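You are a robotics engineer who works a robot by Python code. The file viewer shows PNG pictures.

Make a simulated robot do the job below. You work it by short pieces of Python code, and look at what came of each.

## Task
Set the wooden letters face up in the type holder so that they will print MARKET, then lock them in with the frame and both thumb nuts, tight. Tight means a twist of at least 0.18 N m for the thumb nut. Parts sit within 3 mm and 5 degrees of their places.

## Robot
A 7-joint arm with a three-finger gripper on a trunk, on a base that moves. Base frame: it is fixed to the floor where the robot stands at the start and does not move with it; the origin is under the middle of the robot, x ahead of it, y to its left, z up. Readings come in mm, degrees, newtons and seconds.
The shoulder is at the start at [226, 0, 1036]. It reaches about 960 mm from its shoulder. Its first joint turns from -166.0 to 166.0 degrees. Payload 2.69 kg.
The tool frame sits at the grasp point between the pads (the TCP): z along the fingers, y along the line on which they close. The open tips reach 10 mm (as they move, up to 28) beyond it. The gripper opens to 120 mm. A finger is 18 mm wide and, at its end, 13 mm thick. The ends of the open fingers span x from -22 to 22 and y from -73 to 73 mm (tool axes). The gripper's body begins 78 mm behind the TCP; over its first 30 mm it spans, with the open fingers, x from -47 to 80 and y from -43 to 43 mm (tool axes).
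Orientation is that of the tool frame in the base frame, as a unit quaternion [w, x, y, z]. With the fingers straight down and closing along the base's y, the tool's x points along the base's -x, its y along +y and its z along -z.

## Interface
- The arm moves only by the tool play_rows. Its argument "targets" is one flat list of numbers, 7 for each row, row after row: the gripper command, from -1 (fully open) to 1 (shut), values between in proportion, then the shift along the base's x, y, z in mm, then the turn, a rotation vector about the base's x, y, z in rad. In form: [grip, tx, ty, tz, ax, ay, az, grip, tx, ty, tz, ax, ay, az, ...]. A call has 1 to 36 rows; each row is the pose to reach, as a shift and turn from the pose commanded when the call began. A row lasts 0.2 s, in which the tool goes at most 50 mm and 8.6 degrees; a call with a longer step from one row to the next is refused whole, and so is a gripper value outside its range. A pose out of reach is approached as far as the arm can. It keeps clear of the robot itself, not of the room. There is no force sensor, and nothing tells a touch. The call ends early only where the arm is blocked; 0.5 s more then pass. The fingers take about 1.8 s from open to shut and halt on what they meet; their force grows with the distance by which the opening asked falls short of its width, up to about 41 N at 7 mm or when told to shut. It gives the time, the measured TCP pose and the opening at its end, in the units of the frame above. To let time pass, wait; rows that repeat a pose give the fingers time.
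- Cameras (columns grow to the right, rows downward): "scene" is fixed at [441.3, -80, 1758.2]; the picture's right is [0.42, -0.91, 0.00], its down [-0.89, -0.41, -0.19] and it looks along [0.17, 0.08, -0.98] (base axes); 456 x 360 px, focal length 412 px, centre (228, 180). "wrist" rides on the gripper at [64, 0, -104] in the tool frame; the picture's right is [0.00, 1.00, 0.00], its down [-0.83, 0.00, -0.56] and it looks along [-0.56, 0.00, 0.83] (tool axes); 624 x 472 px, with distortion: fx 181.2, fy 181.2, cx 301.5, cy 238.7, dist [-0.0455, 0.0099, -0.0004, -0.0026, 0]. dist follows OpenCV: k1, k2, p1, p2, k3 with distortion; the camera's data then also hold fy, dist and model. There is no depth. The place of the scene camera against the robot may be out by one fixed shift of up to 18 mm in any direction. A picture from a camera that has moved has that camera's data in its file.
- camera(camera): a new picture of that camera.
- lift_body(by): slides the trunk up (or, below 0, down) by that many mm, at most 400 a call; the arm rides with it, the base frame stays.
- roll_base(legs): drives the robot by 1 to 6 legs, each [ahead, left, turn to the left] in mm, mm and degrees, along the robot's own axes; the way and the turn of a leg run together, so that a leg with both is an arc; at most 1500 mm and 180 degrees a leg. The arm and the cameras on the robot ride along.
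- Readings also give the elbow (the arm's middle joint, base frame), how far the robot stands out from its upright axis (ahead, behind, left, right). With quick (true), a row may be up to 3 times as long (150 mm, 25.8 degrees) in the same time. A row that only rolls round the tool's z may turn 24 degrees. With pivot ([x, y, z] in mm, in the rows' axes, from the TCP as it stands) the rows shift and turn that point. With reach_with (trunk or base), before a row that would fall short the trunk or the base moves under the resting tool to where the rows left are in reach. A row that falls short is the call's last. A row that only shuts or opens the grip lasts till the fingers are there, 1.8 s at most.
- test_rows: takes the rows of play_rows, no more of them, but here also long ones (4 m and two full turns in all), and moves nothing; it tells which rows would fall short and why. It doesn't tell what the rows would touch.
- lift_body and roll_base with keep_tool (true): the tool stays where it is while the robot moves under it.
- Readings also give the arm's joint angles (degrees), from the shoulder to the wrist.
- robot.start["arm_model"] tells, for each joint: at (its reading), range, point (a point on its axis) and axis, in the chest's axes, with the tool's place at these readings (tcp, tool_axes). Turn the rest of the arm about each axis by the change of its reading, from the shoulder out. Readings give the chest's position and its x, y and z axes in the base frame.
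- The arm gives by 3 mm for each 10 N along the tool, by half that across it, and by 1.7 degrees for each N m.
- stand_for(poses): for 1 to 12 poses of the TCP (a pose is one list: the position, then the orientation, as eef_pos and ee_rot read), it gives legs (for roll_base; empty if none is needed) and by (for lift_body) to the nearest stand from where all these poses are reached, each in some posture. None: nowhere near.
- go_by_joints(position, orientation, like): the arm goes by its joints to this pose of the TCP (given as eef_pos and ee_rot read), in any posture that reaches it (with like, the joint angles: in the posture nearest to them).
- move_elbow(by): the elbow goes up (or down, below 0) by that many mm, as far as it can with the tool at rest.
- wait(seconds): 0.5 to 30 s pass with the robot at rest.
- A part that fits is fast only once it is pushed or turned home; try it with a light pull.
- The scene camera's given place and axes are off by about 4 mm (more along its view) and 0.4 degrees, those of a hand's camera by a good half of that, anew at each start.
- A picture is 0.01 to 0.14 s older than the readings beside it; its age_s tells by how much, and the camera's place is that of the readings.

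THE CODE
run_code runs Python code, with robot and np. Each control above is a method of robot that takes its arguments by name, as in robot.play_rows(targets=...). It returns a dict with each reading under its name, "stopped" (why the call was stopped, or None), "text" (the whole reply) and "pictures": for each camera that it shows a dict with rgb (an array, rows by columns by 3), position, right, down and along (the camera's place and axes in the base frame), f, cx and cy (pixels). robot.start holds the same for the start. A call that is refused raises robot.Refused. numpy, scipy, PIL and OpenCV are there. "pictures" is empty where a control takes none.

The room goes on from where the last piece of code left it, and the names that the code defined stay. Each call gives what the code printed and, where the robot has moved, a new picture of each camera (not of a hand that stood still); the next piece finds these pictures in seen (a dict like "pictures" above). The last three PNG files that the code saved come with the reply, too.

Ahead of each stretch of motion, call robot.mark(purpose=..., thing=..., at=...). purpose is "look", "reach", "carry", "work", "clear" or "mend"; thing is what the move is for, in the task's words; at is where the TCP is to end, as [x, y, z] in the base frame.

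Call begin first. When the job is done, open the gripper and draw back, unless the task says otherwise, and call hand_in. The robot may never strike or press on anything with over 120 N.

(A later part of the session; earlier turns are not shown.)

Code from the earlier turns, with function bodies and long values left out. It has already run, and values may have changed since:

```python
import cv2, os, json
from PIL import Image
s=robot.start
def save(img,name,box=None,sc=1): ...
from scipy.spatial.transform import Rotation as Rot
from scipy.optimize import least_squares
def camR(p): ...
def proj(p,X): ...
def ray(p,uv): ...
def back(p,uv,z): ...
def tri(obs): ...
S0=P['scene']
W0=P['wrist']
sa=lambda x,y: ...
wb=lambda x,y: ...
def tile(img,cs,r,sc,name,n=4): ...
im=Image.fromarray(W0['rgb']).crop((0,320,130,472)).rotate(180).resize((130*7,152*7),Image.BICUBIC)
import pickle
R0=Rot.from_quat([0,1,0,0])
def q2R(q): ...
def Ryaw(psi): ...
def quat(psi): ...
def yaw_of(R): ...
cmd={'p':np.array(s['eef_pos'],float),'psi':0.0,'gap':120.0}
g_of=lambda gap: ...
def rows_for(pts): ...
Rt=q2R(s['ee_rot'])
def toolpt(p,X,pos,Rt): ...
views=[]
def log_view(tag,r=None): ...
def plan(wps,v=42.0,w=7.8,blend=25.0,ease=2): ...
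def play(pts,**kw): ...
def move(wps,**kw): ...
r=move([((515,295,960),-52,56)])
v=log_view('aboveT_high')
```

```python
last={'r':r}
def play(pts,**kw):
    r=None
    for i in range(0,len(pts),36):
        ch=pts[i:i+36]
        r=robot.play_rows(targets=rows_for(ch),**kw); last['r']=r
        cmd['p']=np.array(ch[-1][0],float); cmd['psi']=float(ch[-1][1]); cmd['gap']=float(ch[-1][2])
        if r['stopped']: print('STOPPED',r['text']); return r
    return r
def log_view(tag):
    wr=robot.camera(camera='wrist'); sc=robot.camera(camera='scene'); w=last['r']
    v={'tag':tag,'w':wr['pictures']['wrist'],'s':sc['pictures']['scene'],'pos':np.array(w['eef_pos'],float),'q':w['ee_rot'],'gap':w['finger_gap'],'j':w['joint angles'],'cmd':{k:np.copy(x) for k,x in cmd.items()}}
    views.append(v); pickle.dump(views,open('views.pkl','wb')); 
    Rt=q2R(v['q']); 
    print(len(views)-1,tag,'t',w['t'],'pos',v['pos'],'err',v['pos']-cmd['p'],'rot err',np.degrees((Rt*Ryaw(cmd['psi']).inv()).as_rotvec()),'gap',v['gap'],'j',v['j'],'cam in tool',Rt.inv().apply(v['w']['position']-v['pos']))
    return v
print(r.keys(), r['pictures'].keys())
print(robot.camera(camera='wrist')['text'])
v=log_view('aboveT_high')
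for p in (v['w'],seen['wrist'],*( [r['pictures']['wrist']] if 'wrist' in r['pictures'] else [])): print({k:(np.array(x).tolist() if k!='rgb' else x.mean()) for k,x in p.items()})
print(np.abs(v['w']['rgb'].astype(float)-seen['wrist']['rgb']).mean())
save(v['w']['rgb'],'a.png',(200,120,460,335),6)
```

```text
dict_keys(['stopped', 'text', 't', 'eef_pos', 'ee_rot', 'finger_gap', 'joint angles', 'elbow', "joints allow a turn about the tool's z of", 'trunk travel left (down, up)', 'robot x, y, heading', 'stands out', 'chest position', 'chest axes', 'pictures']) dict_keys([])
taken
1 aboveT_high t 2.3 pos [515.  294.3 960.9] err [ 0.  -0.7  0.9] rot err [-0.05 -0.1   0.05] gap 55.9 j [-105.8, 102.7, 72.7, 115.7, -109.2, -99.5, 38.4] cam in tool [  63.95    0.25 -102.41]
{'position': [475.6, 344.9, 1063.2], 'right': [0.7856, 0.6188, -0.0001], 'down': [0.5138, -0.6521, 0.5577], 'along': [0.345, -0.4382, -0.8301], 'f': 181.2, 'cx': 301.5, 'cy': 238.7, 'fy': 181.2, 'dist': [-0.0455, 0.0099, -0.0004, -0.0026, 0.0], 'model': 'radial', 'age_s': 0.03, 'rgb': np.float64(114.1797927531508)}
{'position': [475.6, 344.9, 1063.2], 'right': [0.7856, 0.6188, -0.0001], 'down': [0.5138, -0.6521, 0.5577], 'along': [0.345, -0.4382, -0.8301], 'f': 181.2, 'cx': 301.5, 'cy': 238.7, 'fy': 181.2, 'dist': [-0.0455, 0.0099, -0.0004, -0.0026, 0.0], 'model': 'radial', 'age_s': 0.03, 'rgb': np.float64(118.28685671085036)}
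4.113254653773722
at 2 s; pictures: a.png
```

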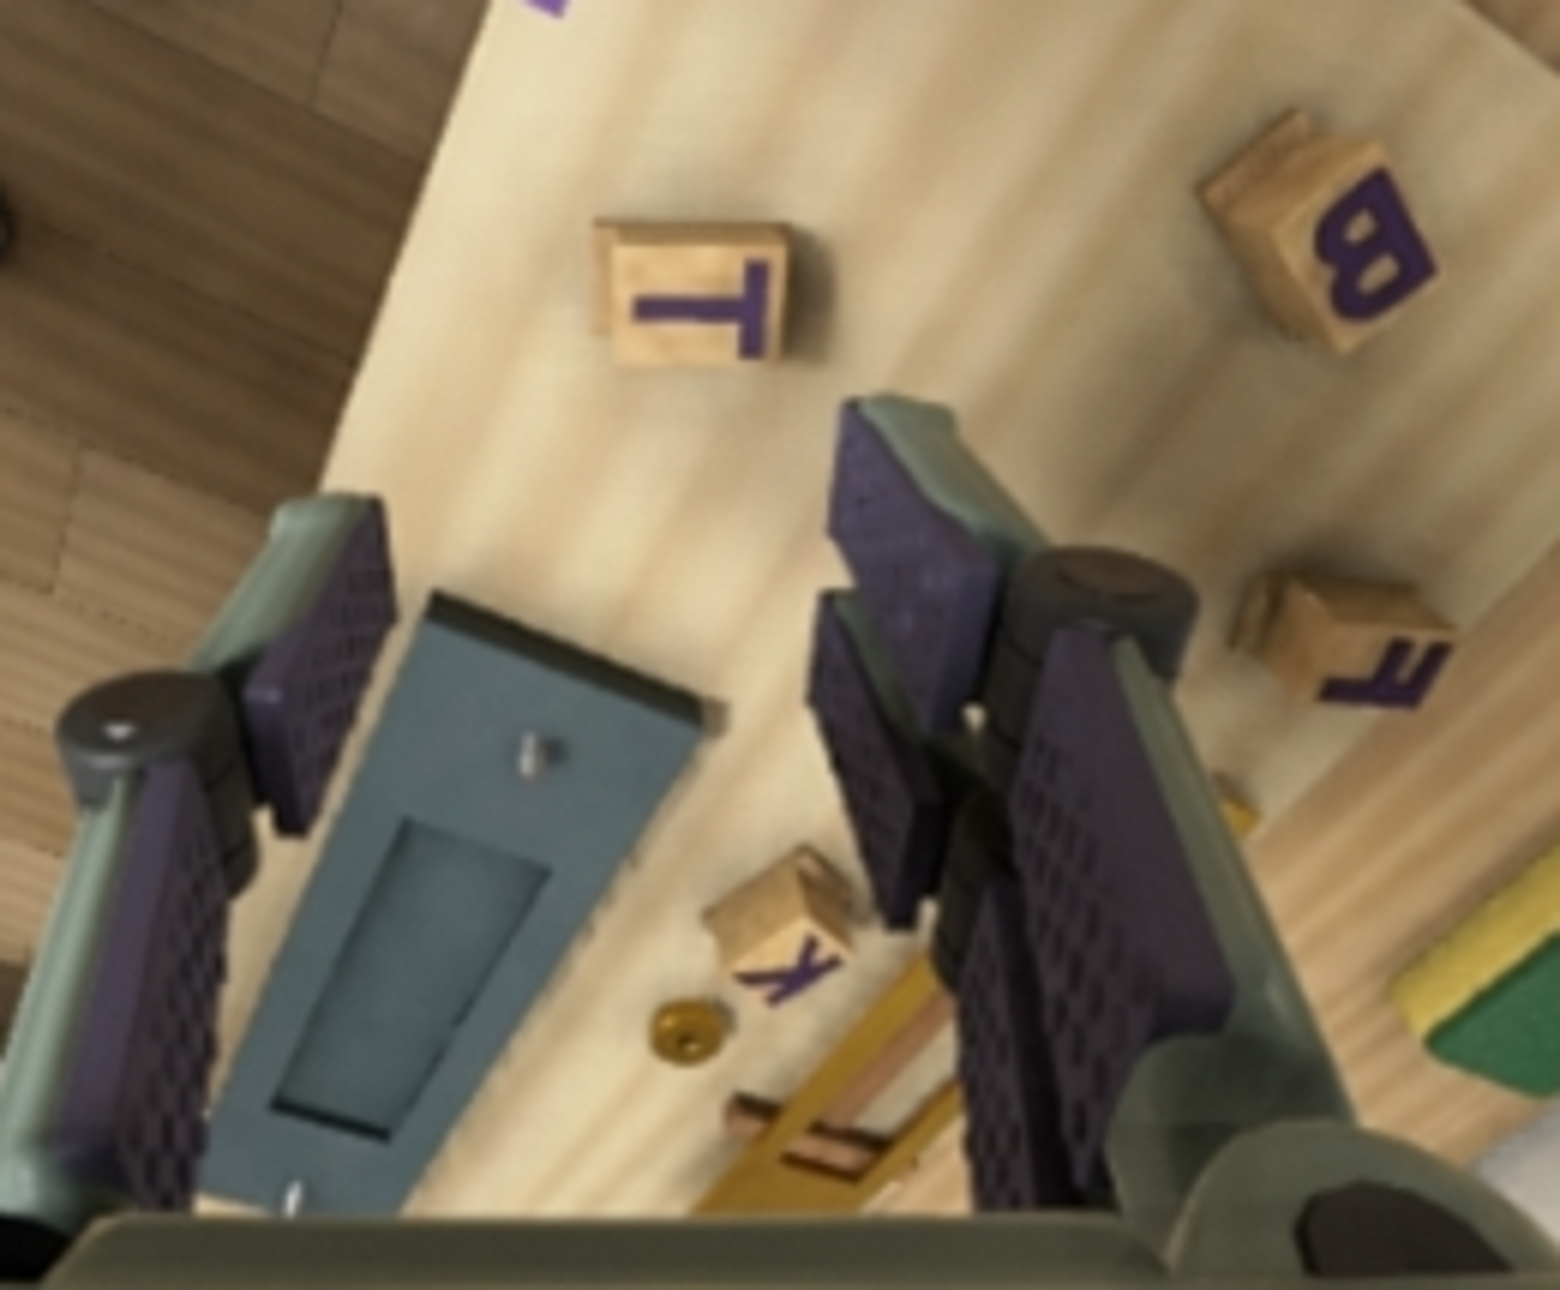

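```python
W1=v['w']
w1=lambda x,y:np.array([200+x/6,120+y/6]); wb=lambda x,y:np.array([100+x/5,140+y/5]); sa=lambda x,y:np.array([40+x/5,40+y/5])
Rc=np.array([[0,1,0],[-0.83,0,-0.56],[-0.56,0,0.83]]); 
for vv in views: print(np.round(q2R(vv['q']).inv().apply(camR(vv['w'])),4).tolist())
th=np.arctan2(0.5566,0.8308)
WT=dict(W1,position=np.array([64,0,-104.]),right=np.array([0,1,0.]),down=np.array([-np.cos(th),0,-np.sin(th)]),along=np.array([-np.sin(th),0,np.cos(th)]))
def at_x(uv,x):
    d=ray(WT,uv)[0]; o=WT['position']; return o+d*(x-o[0])/d[0]
for uv,x in [((382,497),9),((397,617),-9),((843,403),22),((827,535),4),((820,595),-4),((808,700),-22),((278,690),9),((305,835),-9),((995,570),22),((918,928),-22)]: print(uv,at_x(w1(*uv),x))
tr={'holdFL':((985,262),(425,617)),'holdBL':((1022,418),(703,727)),'pocketBL':((887,412),(552,872)),'pocketFL':((862,330),(407,817)),'pocketBR':((612,468),(388,1142)),'nut1':((828,551),(685,1043)),'Ttopbar1':((1251,288),(769,260)),'Ttopbar2':((1216,316),(763,359)),'Tfoot':((1205,259),(634,308)),'Bc':((1383,475),(1375,245))}
for k,(a,b) in tr.items(): print(k,*tri([(W0,wb(*a)),(W1,w1(*b))]))
print(robot.test_rows(targets=[0,0,0,0,0,0,0]))
```

```text
[[0.0039, 1.0, 0.0034], [-0.8314, 0.0051, -0.5556], [-0.5556, -0.0007, 0.8314]]
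[[0.0031, 1.0, 0.001], [-0.8311, 0.0032, -0.5562], [-0.5562, 0.0009, 0.8311]]
(382, 497) [  9.   -29.35  28.14]
(397, 617) [ -9.   -29.43  28.72]
(843, 403) [22.   28.59 26.45]
(827, 535) [ 4.   28.74 27.48]
(820, 595) [-4.   28.38 25.8 ]
(808, 700) [-22.    28.85  27.54]
(278, 690) [  9.   -31.09 -18.16]
(305, 835) [ -9.   -31.43 -17.87]
(995, 570) [ 22.    33.66 -19.06]
(918, 928) [-22.    34.1  -18.38]
holdFL [520.91 213.23 825.01] [array([ 0., -0.]), array([0., 0.])]
holdBL [598.34 230.34 824.11] [array([ 0. , -0.2]), array([0.2, 0.3])]
pocketBL [595.47 165.4  825.96] [array([-0. ,  0.2]), array([-0.1, -0.2])]
pocketFL [551.66 157.35 827.2 ] [array([ 0. , -0.2]), array([0.2, 0.2])]
pocketBR [626.11  25.92 828.04] [array([0., 0.]), array([-0., -0.])]
nut1 [680.79 127.25 821.99] [array([-0. , -0.4]), array([0.3, 0.4])]
Ttopbar1 [528.9  329.27 832.97] [array([-0.,  0.]), array([-0., -0.])]
Ttopbar2 [540.08 314.44 837.61] [array([ 0., -0.]), array([0., 0.])]
Tfoot [512.91 306.08 840.45] [array([ 0.1, -0.3]), array([0.2, 0.5])]
Bc [623.16 409.2  834.49] [array([-0. , -0.4]), array([0.6, 0.5])]
{'stopped': None, 'text': 'every row is in reach', 'every row is in reach': '', 'pictures': {}}
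at 2 s; pictures: scene, wrist
```

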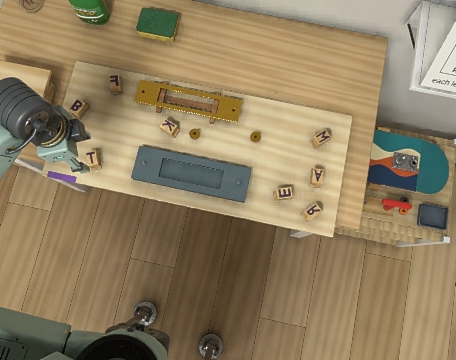

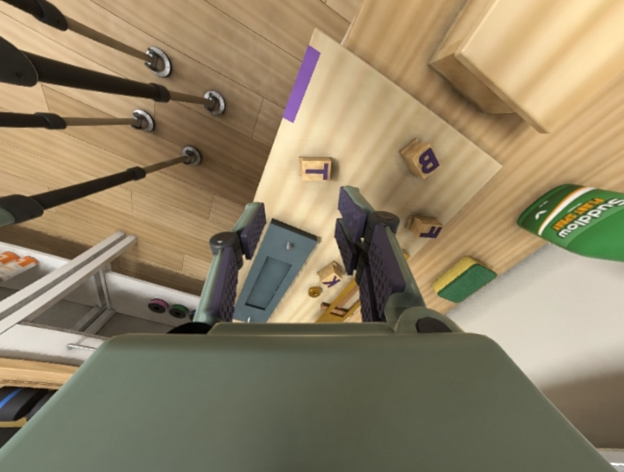

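```python
for z in (838,842): 
    c=back(W1,[w1(*a) for a in [(612,245),(787,245),(782,365),(615,365)]],z); print(c,c.mean(0),np.linalg.norm(np.diff(np.r_[c,c[:1]],axis=0),axis=1))
c=back(W1,[w1(634,308),w1(767,310)],840); d=c[1]-c[0]; print(np.degrees(np.arctan2(d[1],d[0])))
r=move([((523,313,895),-52.5,56)])
v=log_view('aboveT_low')
save(v['w']['rgb'],'a.png',(200,120,460,335),6)
```

```text
[[501.89 312.59 838.  ]
 [528.62 333.86 838.  ]
 [543.87 316.04 838.  ]
 [516.85 294.58 838.  ]] [522.81 314.27 838.  ] [34.17 23.46 34.51 23.41]
[[501.42 313.16 842.  ]
 [527.68 334.06 842.  ]
 [542.66 316.55 842.  ]
 [516.12 295.47 842.  ]] [521.97 314.81 842.  ] [33.56 23.04 33.9  22.99]
37.64887983587874
2 aboveT_low t 3.3 pos [522.8 311.4 892.3] err [-0.2 -1.6 -2.7] rot err [-0.05  0.15  0.04] gap 55.9 j [-105.4, 97.7, 81.0, 116.5, -101.0, -94.6, 40.3] cam in tool [  63.36   -0.72 -103.94]
at 3 s; pictures: scene, wrist, a.png
```

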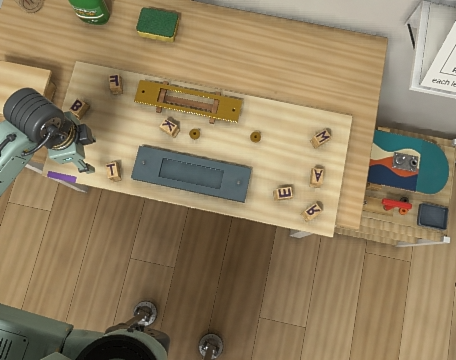

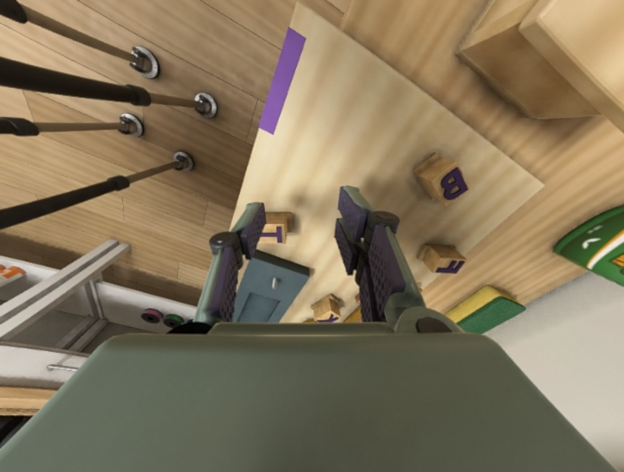

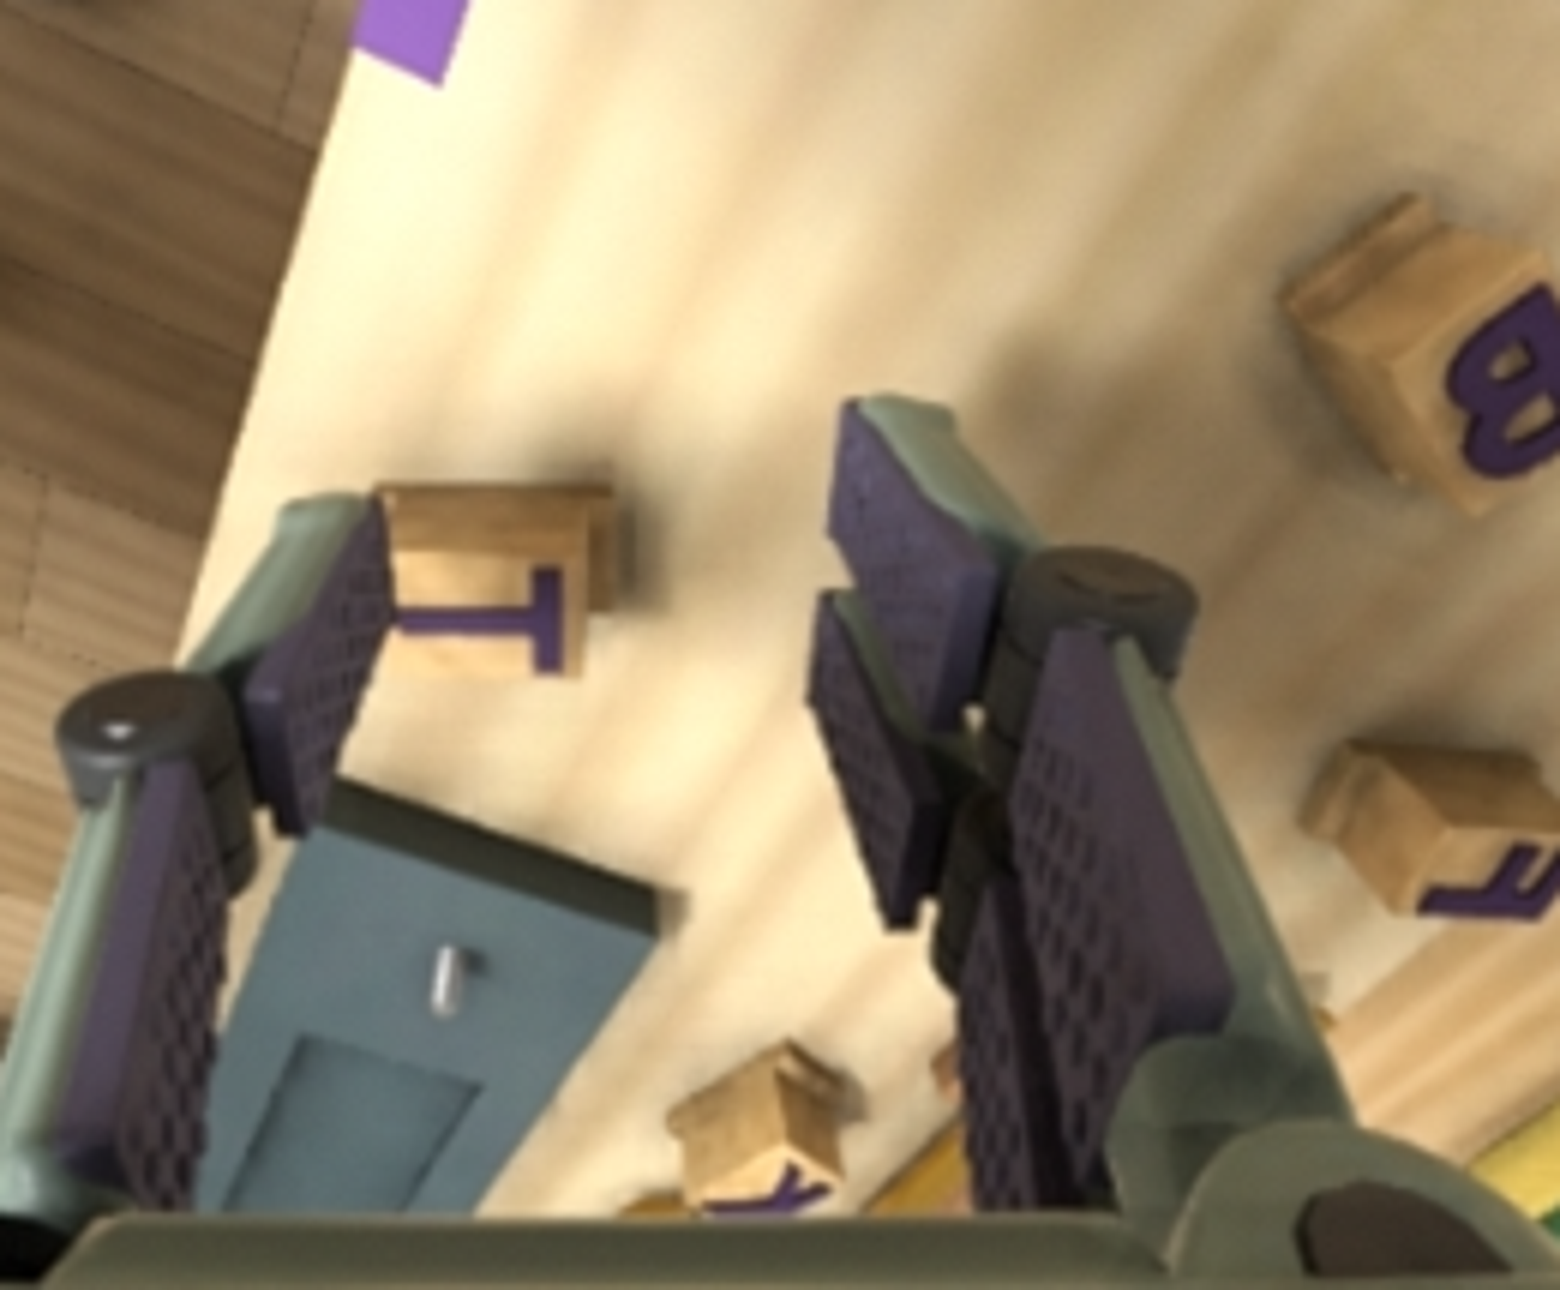

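```python
a=views[1]['s']['rgb'].astype(float); b=views[2]['s']['rgb'].astype(float)
d=np.abs(a/a.mean()-b/b.mean()).sum(2)*100
im=np.concatenate([a,b],0).astype(np.uint8)
save(np.concatenate([a[60:240,40:360],b[60:240,40:360],np.clip(np.stack([d]*3,2),0,255)[60:240,40:360]],0).astype(np.uint8),'a.png',None,3)
W2=views[2]['w']
for z in (838,842,846): 
    c=back(W2,[w1(*a) for a in [(584,553),(581,680),(563,567),(562,674),(397,620),(560,620)]],z); print(c)
print(back(W2,[w1(614,486),w1(378,484),w1(612,612)],812))
tr={'holdFL':(None,(425,617),None),'holdBL':((1022,418),(703,727),(660,932)),'pocketBL':((887,412),(552,872),(483,1085)),'pocketFL':((862,330),(407,817),(302,1037)),'studtop':((955,372),(533,770),(445,1008))}
for k,(a,b,c) in tr.items():
    if a: print(k,*tri([(W0,wb(*a)),(W1,w1(*b)),(W2,w1(*c))]))
```

```text
[[526.74 299.56 838.  ]
 [540.73 280.19 838.  ]
 [525.56 295.52 838.  ]
 [537.44 279.16 838.  ]
 [509.59 270.85 838.  ]
 [530.94 287.41 838.  ]]
[[525.66 301.12 842.  ]
 [539.3  282.24 842.  ]
 [524.51 297.18 842.  ]
 [536.09 281.24 842.  ]
 [508.94 273.14 842.  ]
 [529.75 289.28 842.  ]]
[[524.57 302.68 846.  ]
 [537.86 284.29 846.  ]
 [523.46 298.84 846.  ]
 [534.74 283.31 846.  ]
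 [508.29 275.42 846.  ]
 [528.56 291.15 846.  ]]
[[530.08 303.24 812.  ]
 [496.44 277.64 812.  ]
 [545.51 282.81 812.  ]]
holdBL [599.16 230.29 823.04] [array([-0. , -0.2]), array([0.5, 0.2]), array([-0.4, -0. ])]
pocketBL [595.99 165.37 825.77] [array([0. , 0.3]), array([ 0.1, -0.1]), array([-0.5, -0.2])]
pocketFL [551.39 157.72 828.51] [array([ 0.1, -0.1]), array([0. , 0.5]), array([-0. , -0.4])]
studtop [565.31 200.14 841.02] [array([ 0.2, -0.4]), array([0.3, 1.1]), array([-0.1, -0.7])]
at 3 s; pictures: a.png
```

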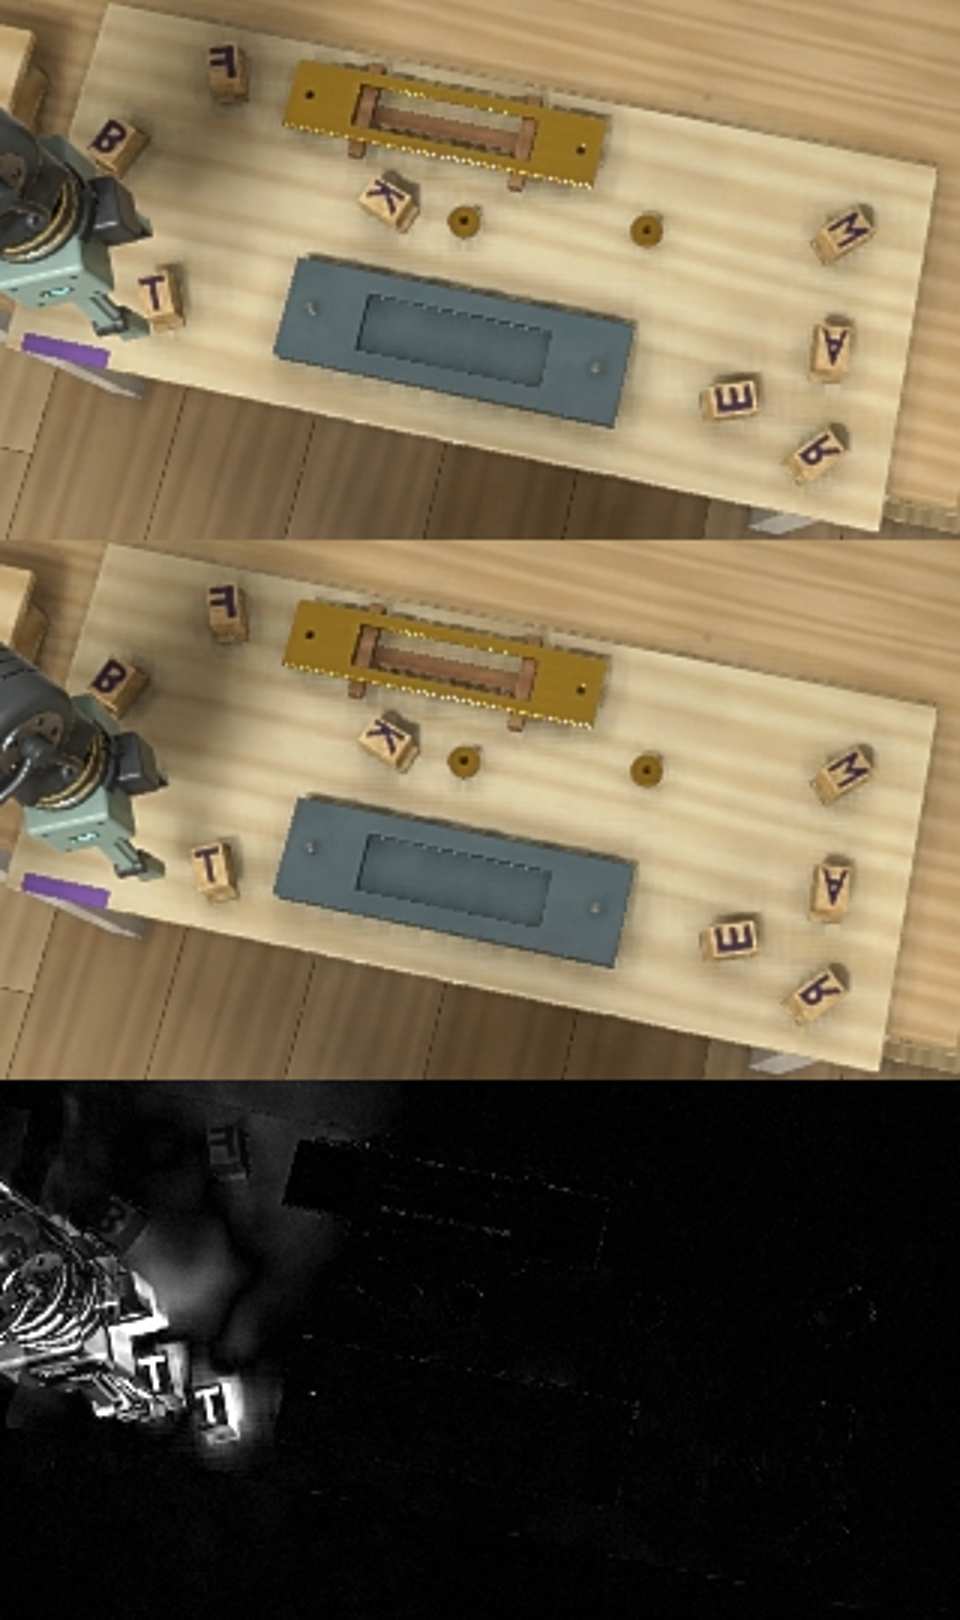

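```python
src = r'''
from scipy.ndimage import map_coordinates, gaussian_filter
TH=np.arctan2(0.5563,0.8310)
RM=np.array([[0,1,0],[-np.cos(TH),0,-np.sin(TH)],[-np.sin(TH),0,np.cos(TH)]])  # rows: cam axes in tool frame
TM=np.array([64,0,-104.])
def rz(a):
    a=np.radians(a); return np.array([[np.cos(a),-np.sin(a),0],[np.sin(a),np.cos(a),0],[0,0,1]])
def rv(x): return cv2.Rodrigues(np.radians(np.array(x,float)))[0]
def tool_meas(v):
    if 'tm' not in v:
        Ra=q2R(v['q']); Rb=Rot.from_matrix(camR(v['w']).T@RM)
        R=Rot.concatenate([Ra,Rb]).mean(weights=[1,1.5]).as_matrix()
        pb=np.array(v['w']['position'])-R@TM
        v['tm']=((v['pos']+pb)/2,R)
    return v['tm']
def tool_pose(i,G):
    p,R=tool_meas(views[i]); d=G.get('v%d'%i,np.zeros(6))
    return p+d[:3], rv(d[3:])@R
def wcam(i,G):
    p,R=tool_pose(i,G); m=G['mount']; A=(R@rv(m[3:])@RM.T).T
    w=views[i]['w']
    return dict(position=p+R@(TM+m[:3]),A=A,right=A[0],down=A[1],along=A[2],f=w['f'],fy=w['fy'],cx=w['cx'],cy=w['cy'],dist=w['dist'])
def scam(i,G):
    m=G['scene']; A=(rv(m[3:])@S0A.T).T
    return dict(position=S0['position']+m[:3],A=A,right=A[0],down=A[1],along=A[2],f=S0['f'],cx=S0['cx'],cy=S0['cy'])
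def camR(p):
    if 'A' in p: return p['A']
    R=np.array([p['right'],p['down'],p['along']],float)
    U,S,Vt=np.linalg.svd(R); return U@Vt
S0A=camR(S0)
def getcam(key,G): return wcam(key[1],G) if key[0]=='w' else scam(key[1],G)
def getimg(key): return views[key[1]][key[0]]['rgb']
def rect(a,b,z,pre,ox=0,oy=0):
    c=np.array([[a,b,z],[a,-b,z],[-a,-b,z],[-a,b,z]],float)+[ox,oy,0]
    return {pre+n:(c[i],c[(i+1)%4]) for i,n in enumerate(['far','right','near','left'])}
def vert(a,b,z0,z1,pre):
    return {pre+n:(np.array([x,y,z0]),np.array([x,y,z1])) for n,(x,y) in zip(['FL','FR','NR','NL'],[(a,b),(a,-b),(-a,-b),(-a,b)])}
# local axes of all parts: x = letter's up / far side, y = left
def obj_model(name,G,vi=None):
    """returns (origin,R,edges,boxes)"""
    zt=G['zt'][0]
    if name=='holder':
        x,y,a=G['holder']; W,L,H,pw,pl,pd=G['hdim']
        E={**rect(W/2,L/2,H,'t_'),**rect(W/2,L/2,0,'b_'),**rect(pw/2,pl/2,H,'p_'),**rect(pw/2,pl/2,H-pd,'f_')}
        B=[((-W/2,pl/2,0),(W/2,L/2,H)),((-W/2,-L/2,0),(W/2,-pl/2,H)),((pw/2,-L/2,0),(W/2,L/2,H)),((-W/2,-L/2,0),(-pw/2,L/2,H))]
        return np.array([x,y,zt]),rz(a),E,B
    if name.startswith('frame'):
        W,L,T,ww,wl,hs,hd=G['fdim']
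        E={**rect(W/2,L/2,0,'t_'),**rect(W/2,L/2,-T,'b_'),**rect(ww/2,wl/2,0,'p_'),**rect(ww/2,wl/2,-T,'f_')}
        B=[((-W/2,wl/2,-T),(W/2,L/2,0)),((-W/2,-L/2,-T),(W/2,-wl/2,0)),((ww/2,-L/2,-T),(W/2,L/2,0)),((-W/2,-L/2,-T),(-ww/2,L/2,0))]
        g=G[name]
        if name.endswith('_h'):
            p,R=tool_pose(vi,G); Rt=R@R0.as_matrix().T@rz(90)
            return p+Rt@g[:3],Rt@rv([g[3],g[4],0])@rz(g[5]),E,B
        return np.array(g[:3]),rz(g[3]),E,B
    if name[0]=='L':
        bl,w,h,fl,fh=G['ldim']; g=G[name]
        E={**rect(bl/2,w/2,h,'t_'),**rect(fl/2,w/2,0,'b_'),**rect(fl/2,w/2,fh,'s_'),**vert(bl/2,w/2,fh,h,'v_'),**vert(fl/2,w/2,0,fh,'u_')}
        for k in ('s_left','s_right'): E.pop(k)
        B=[((-bl/2,-w/2,0),(bl/2,w/2,h)),((-fl/2,-w/2,0),(fl/2,w/2,fh))]
        if name.endswith('_h'):
            p,R=tool_pose(vi,G); Rt=R@R0.as_matrix().T@rz(90)
            return p+Rt@g[:3],Rt@rv([g[3],g[4],0])@rz(g[5]),E,B
        z=zt+(G['hdim'][2]-G['hdim'][5] if '_p' in name else 0)
        return np.array([g[0],g[1],z]),rz(g[2]),E,B
def hidden(X,o,models):
    h=np.zeros(len(X),bool)
    for (O,R,E,B) in models:
        x=(X-O)@R; c=(o-O)@R; d=c-x; d[np.abs(d)<1e-9]=1e-9
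        for lo,hi in B:
            lo=np.array(lo)+0.05; hi=np.array(hi)-0.05
            t1=(lo-x)/d; t2=(hi-x)/d
            tn=np.minimum(t1,t2).max(1); tf=np.maximum(t1,t2).min(1)
            h|=(tn<tf)&(tf>0)&(tn<1)
    return h
MASKS={}
def gmask(key):
    img=getimg(key); m=np.zeros(img.shape[:2],np.uint8)
    if key[0]=='w':
        m[320:]=1; gap=views[key[1]]['gap']
        k=min(MASKS,key=lambda g:abs(g-gap))
        for poly in MASKS[k]: cv2.fillPoly(m,[np.round(np.array(poly)).astype(np.int32)],1)
        m=cv2.dilate(m,np.ones((5,5),np.uint8))
    for poly in views[key[1]].get('mask_'+key[0],[]): cv2.fillPoly(m,[np.round(np.array(poly)).astype(np.int32)],1)
    return m
def samp(img,uv):
    return np.stack([map_coordinates(img[...,c],[uv[...,1]-.5,uv[...,0]-.5],order=3,mode='nearest',prefilter=True) for c in range(3)],-1)
def extract(key,names,G,rng=2.0,thr=7,skip=(),occ=(),minsep=2.2):
    cam=getcam(key,G); img=getimg(key).astype(float); m=gmask(key)
    M={n:obj_model(n,G,key[1]) for n in list(names)+list(occ)}
    cand=[]; allpts=[]
    for n in M:
        O,R,E,B=M[n]
        for e,(a,b) in E.items():
            A_,B_=O+R@a,O+R@b
            if min((A_-cam['position'])@cam['A'][2],(B_-cam['position'])@cam['A'][2])<30: continue
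            pa,pb=proj(cam,[A_,B_]); L=np.linalg.norm(pb-pa)
            if L<3 or L>900: continue
            k=int(L/0.7)+2; t=np.linspace(0,1,k); X=A_+t[:,None]*(B_-A_)
            vis=~hidden(X,cam['position'],M.values())
            uv=proj(cam,X); tg=np.gradient(uv,axis=0); tg/=np.linalg.norm(tg,axis=1,keepdims=True)
            allpts.append((n,e,t[vis],uv[vis],tg[vis]))
    from scipy.spatial import cKDTree
    for i,(n,e,t,uv,tg) in enumerate(allpts):
        if n not in names or len(t)==0: continue
        if any((n+':'+e).startswith(s_) or e.startswith(s_) for s_ in skip): continue
        oth=np.concatenate([a[3] for j,a in enumerate(allpts) if j!=i]+[np.array([[-99,-99.]])])
        dd=cKDTree(oth).query(uv)[0]
        ok=(dd>minsep)&(uv[:,0]>4)&(uv[:,1]>4)&(uv[:,0]<img.shape[1]-4)&(uv[:,1]<img.shape[0]-4)
        ok[ok]&=m[uv[ok,1].astype(int),uv[ok,0].astype(int)]==0
        idx=np.where(ok)[0][::2]
        for j in idx: cand.append((n,e,t[j],uv[j],tg[j]))
    if not cand: return []
    uv=np.array([c[3] for c in cand]); tg=np.array([c[4] for c in cand]); nr=np.stack([-tg[:,1],tg[:,0]],1)
    ds=np.arange(-rng-1,rng+1.001,0.125)
    pts=uv[:,None,None,:]+ds[None,:,None,None]*nr[:,None,None,:]+np.array([-1,0,1.])[None,None,:,None]*tg[:,None,None,:]
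    pr=samp(img,pts).mean(2)
    g=np.linalg.norm(pr[:,8:]-pr[:,:-8],axis=2)/np.sqrt(3); dm=ds[4:-4]
    out=[]
    for c,gg,n_ in zip(cand,g,nr):
        pk=np.where((gg[1:-1]>gg[:-2])&(gg[1:-1]>=gg[2:])&(gg[1:-1]>thr))[0]+1
        if len(pk)==0: continue
        j=pk[np.argmax(np.sqrt(gg[pk])*np.exp(-0.5*(dm[pk]/(0.8*rng))**2))]
        den=gg[j-1]-2*gg[j]+gg[j+1]; off=dm[j]+(0.125*0.5*(gg[j-1]-gg[j+1])/den if den<0 else 0)
        out.append((c[0],c[1],c[2],c[3]+off*n_,n_,gg[j]))
    return out
def pack_obs(obs):
    D={}
    for n,e,t,uv,nr,g in obs: D.setdefault(n,{}).setdefault(e,[]).append((t,*uv,*nr,g))
    return {n:{e:np.array(a) for e,a in d.items()} for n,d in D.items()}
OBS={}; PTS=[]; PRI={}
def pt_model(name,G,vi=None):
    if name.startswith('stud'):
        O,R,_,_=obj_model('holder',G); sg=1 if name[4]=='L' else -1
        return O+R@np.array([0,sg*G['stud'][0]/2,G['hdim'][2]+(G['stud'][1] if name.endswith('top') else 0)])
    if ':' in name:
        n,h=name.split(':'); O,R,_,_=obj_model(n,G,vi); return O+R@np.array([0,(1 if h=='L' else -1)*G['fdim'][5]/2,0])
    return G[name]
def edge_res(key,G,detail=False):
    cam=getcam(key,G); out=[];det={}
    for n,d in OBS[key].items():
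        O,R,E,B=obj_model(n,G,key[1])
        X=np.concatenate([E[e][0]+a[:,:1]*(E[e][1]-E[e][0]) for e,a in d.items()])@R.T+O
        A=np.concatenate(list(d.values())); r=((proj(cam,X)-A[:,1:3])*A[:,3:5]).sum(1)
        wv=np.concatenate([np.full(len(a),1/np.sqrt(0.25**2+len(a)*0.15**2)) for a in d.values()])*np.clip(A[:,5]/20,0.4,1)
        if detail:
            k=0
            for e,a in d.items(): det[n+':'+e]=(len(a),round(float(np.median(r[k:k+len(a)])),2),round(float(np.std(r[k:k+len(a)])),2),int(np.median(a[:,5]))); k+=len(a)
        r=np.sign(r)*0.4*np.sqrt(np.log1p((r/0.4)**2))
        out.append(r*wv)
    return det if detail else (np.concatenate(out) if out else np.zeros(0))
def solve(G,free,keys=None,verbose=True,extra=None):
    keys=list(OBS) if keys is None else keys
    sizes=[len(G[k]) for k in free]; x0=np.concatenate([G[k] for k in free]).astype(float)
    def un(x):
        H=dict(G); i=0
        for k,n in zip(free,sizes): H[k]=x[i:i+n]; i+=n
        return H
    def f(x):
        H=un(x); r=[edge_res(k,H) for k in keys if k in OBS]
        for key,name,uv,sg in PTS:
            if key in keys: r.append((proj(getcam(key,H),pt_model(name,H,key[1]))[0]-uv)/sg)
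        for k in free:
            if k in PRI: r.append((H[k]-PRI[k][0])/PRI[k][1])
        if extra: r.append(extra(H))
        return np.concatenate(r)
    sol=least_squares(f,x0,method='lm' ,diff_step=None,x_scale=1.0,max_nfev=25*len(x0),ftol=1e-5)
    C=np.linalg.pinv(sol.jac.T@sol.jac); sd=np.sqrt(np.diag(C)); H=un(sol.x); i=0
    for k,n in zip(free,sizes):
        G[k]=H[k].copy()
        if verbose and (verbose is True or k in verbose): print(k,G[k],'+-',sd[i:i+n])
        i+=n
    return sol.cost
def addview(i):
    G.setdefault('v%d'%i,np.zeros(6)); PRI['v%d'%i]=(np.zeros(6),np.array([.6,.6,.6,.1,.1,.1]))
def overlay(key,names,G,box,sc,name,pts=True,marks=(),gain=1.0):
    cam=getcam(key,G); im=np.array(Image.fromarray(getimg(key)).crop(box).resize((int((box[2]-box[0])*sc),int((box[3]-box[1])*sc)),Image.BICUBIC))
    im=np.clip(im*float(gain),0,255).astype(np.uint8)
    M={n:obj_model(n,G,key[1]) for n in names}
    T=lambda uv:((np.atleast_2d(uv)-box[:2])*sc)
    for n,(O,R,E,B) in M.items():
        for e,(a,b) in E.items():
            t=np.linspace(0,1,int(np.linalg.norm(b-a)/0.8)+2); X=(a+t[:,None]*(b-a))@R.T+O
            X=X[(X-cam['position'])@cam['A'][2]>30]
            if len(X)==0: continue
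            vis=~hidden(X,cam['position'],M.values())
            for u in T(proj(cam,X[vis])) if vis.any() else []: cv2.circle(im,(int(u[0]),int(u[1])),1,(255,0,0),-1)
    if pts and key in OBS:
        for d in OBS[key].values():
            for a in d.values():
                for u in T(a[:,1:3]): cv2.circle(im,(int(u[0]),int(u[1])),1,(0,255,0),-1)
    for X in marks:
        u=T(proj(cam,X))[0]; cv2.drawMarker(im,(int(u[0]),int(u[1])),(0,255,255),cv2.MARKER_CROSS,9,1)
    Image.fromarray(im).save(name)
'''
open('fit.py','w').write(src); exec(src)
MASKS[56]=[[w1(*a) for a in [(270,505),(330,488),(388,492),(403,620),(345,730),(310,840),(265,840),(255,890),(235,905),(205,1220),(-80,1220),(70,810),(52,730),(75,680),(175,665)]],
 [w1(*a) for a in [(838,398),(880,388),(955,402),(1045,540),(1150,550),(1202,600),(1180,690),(1360,1130),(1560,1220),(968,1220),(950,1000),(928,935),(885,935),(803,705),(815,590),(845,580),(822,540)]]]
MASKS[120]=[np.array([(470,545),(520,525),(540,535),(556,585),(460,700),(490,810),(390,840),(300,660),(400,620)])/2.5,np.array([(980,485),(1030,490),(1130,570),(1235,600),(1140,830),(1000,800),(1030,740),(942,620),(965,545)])/2.5]
G={'mount':np.zeros(6),'scene':np.zeros(6),'zt':np.array([812.]),'holder':np.array([589.,91.,12.5]),'hdim':np.array([79.,278.,13.,45.,143.,7.]),'ldim':np.array([33.6,23.2,30.,42.4,7.]),'stud':np.array([222.,17.]),'fdim':np.array([52.,254.,4.,35.,140.,222.,7.])}
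PRI['mount']=(np.zeros(6),np.array([1.5,1.5,1.5,.25,.25,.25])); PRI['scene']=(np.zeros(6),np.array([10,10,10,.3,.3,.3]))
for i in range(3): addview(i)
# rough start from picked points
def corner(G,k):
    O,R,E,B=obj_model('holder',G); return O+R@E[k][0]
pk=[(('s',0),sa,{'t_left':(458,688),'t_far':(497,531),'t_right':(1058,636),'t_near':(1024,812),'p_far':(615,592),'p_left':(595,683),'p_right':(920,652),'p_near':(902,744)}),
(('w',0),wb,{'t_left':(985,262),'t_far':(1022,418),'p_far':(887,412),'p_left':(862,330),'p_right':(612,471)}),
(('w',1),w1,{'t_left':(425,617),'t_far':(703,727),'p_far':(552,872),'p_left':(407,817),'p_right':(388,1142),'p_near':(271,1107),'b_left':(435,589),'b_far':(699,700)}),
(('w',2),w1,{'t_far':(660,932),'p_far':(483,1085),'p_left':(302,1037),'b_far':(652,888)})]
ex=lambda H:np.concatenate([(proj(getcam(key,H),corner(H,k))[0]-fn(*uv))/0.4 for key,fn,d in pk for k,uv in d.items()])
PRI['hdim']=(G['hdim'].copy(),np.full(6,5.)); PRI['ldim']=(G['ldim'].copy(),np.full(5,3.))
solve(G,['mount','scene','zt','holder','hdim','v0','v1','v2'],keys=[],extra=ex)
print(ex(G)*.4)
```

```text
mount [-0.22 -0.65  0.15 -0.14  0.19 -0.08] +- [1.23 1.21 1.49 0.18 0.19 0.2 ]
scene [ 5.3   8.05  6.89  0.24  0.   -0.18] +- [4.65 5.   5.59 0.26 0.27 0.23]
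zt [810.72] +- [2.75]
holder [589.26  91.45  13.13] +- [1.25 1.86 0.23]
hdim [ 78.81 270.24  15.26  44.39 144.86   7.  ] +- [0.71 1.82 0.77 0.54 1.06 5.  ]
v0 [ 0.09 -0.01  0.14 -0.   -0.02  0.  ] +- [0.58 0.58 0.58 0.1  0.1  0.1 ]
v1 [-0.08  0.2  -0.01  0.01  0.03  0.06] +- [0.5  0.51 0.54 0.09 0.1  0.09]
v2 [-0.03 -0.22 -0.16  0.05 -0.02 -0.05] +- [0.5  0.54 0.56 0.1  0.1  0.1 ]
[-0.5   0.5  -0.08 -0.19  0.14  1.36  0.36 -1.02  0.47 -0.24  0.05 -0.28 -0.08 -0.07 -0.4  -0.09 -0.01  0.17  0.38  0.    0.25  0.22 -0.5  -0.21 -0.11 -0.04
 -0.11  0.14  0.28  0.25 -0.13 -0.57 -0.1   0.22  0.48 -0.1  -0.1   0.23 -0.42  0.1   0.25 -0.44 -0.45  0.81 -0.37 -0.28  0.27 -0.73  0.46  0.14]
at 3 s; pictures: none, as the robot has not moved
```

```python
Sc=scam(0,G); zt=G['zt'][0]
t12=lambda c,xy:np.array([int(round(c[0]-.5))-16+xy[0]/12,int(round(c[1]-.5))-16+xy[1]/12])
init={'LM':((1405,490),(225,178),-33),'LA':((1385,680),(597-384,190),200),'LR':((1360,855),(972-768,195),155),'LK':((648,440),(1335-1152,170),80),'LE':((1215,765),(222,588-384),-60),'LT0':((268,598),(560-384,560-384),38),'LB':((198,345),(938-768,558-384),-10),'LF':((380,220),(1325-1152,540-384),27)}
for n,(c,xy,a) in init.items():
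    X=back(Sc,t12(sa(*c),xy),zt+30)[0]; G[n]=np.array([X[0],X[1],a]); print(n,G[n])
G['LT']=np.array([519.8,281.3,37.6])
overlay(('s',0),['holder']+list(init),G,(55,60,345,230),5.5,'a.png')
overlay(('w',1),['holder','LT0','LB','LF','LK'],G,(220,125,450,325),6.5,'b.png')
overlay(('w',2),['holder','LT','LB','LF','LK'],G,(230,135,475,325),6.5,'c.png')
```

```text
LM [ 793.29 -150.97  -33.  ]
LA [ 702.66 -175.82  200.  ]
LR [ 625.07 -196.31  155.  ]
LK [665.9  187.58  80.  ]
LE [ 634.31 -122.56  -60.  ]
LT0 [523.62 314.59  38.  ]
LB [619.2  405.33 -10.  ]
LF [713.3  355.23  27.  ]
at 3 s; pictures: a.png, b.png, c.png
```

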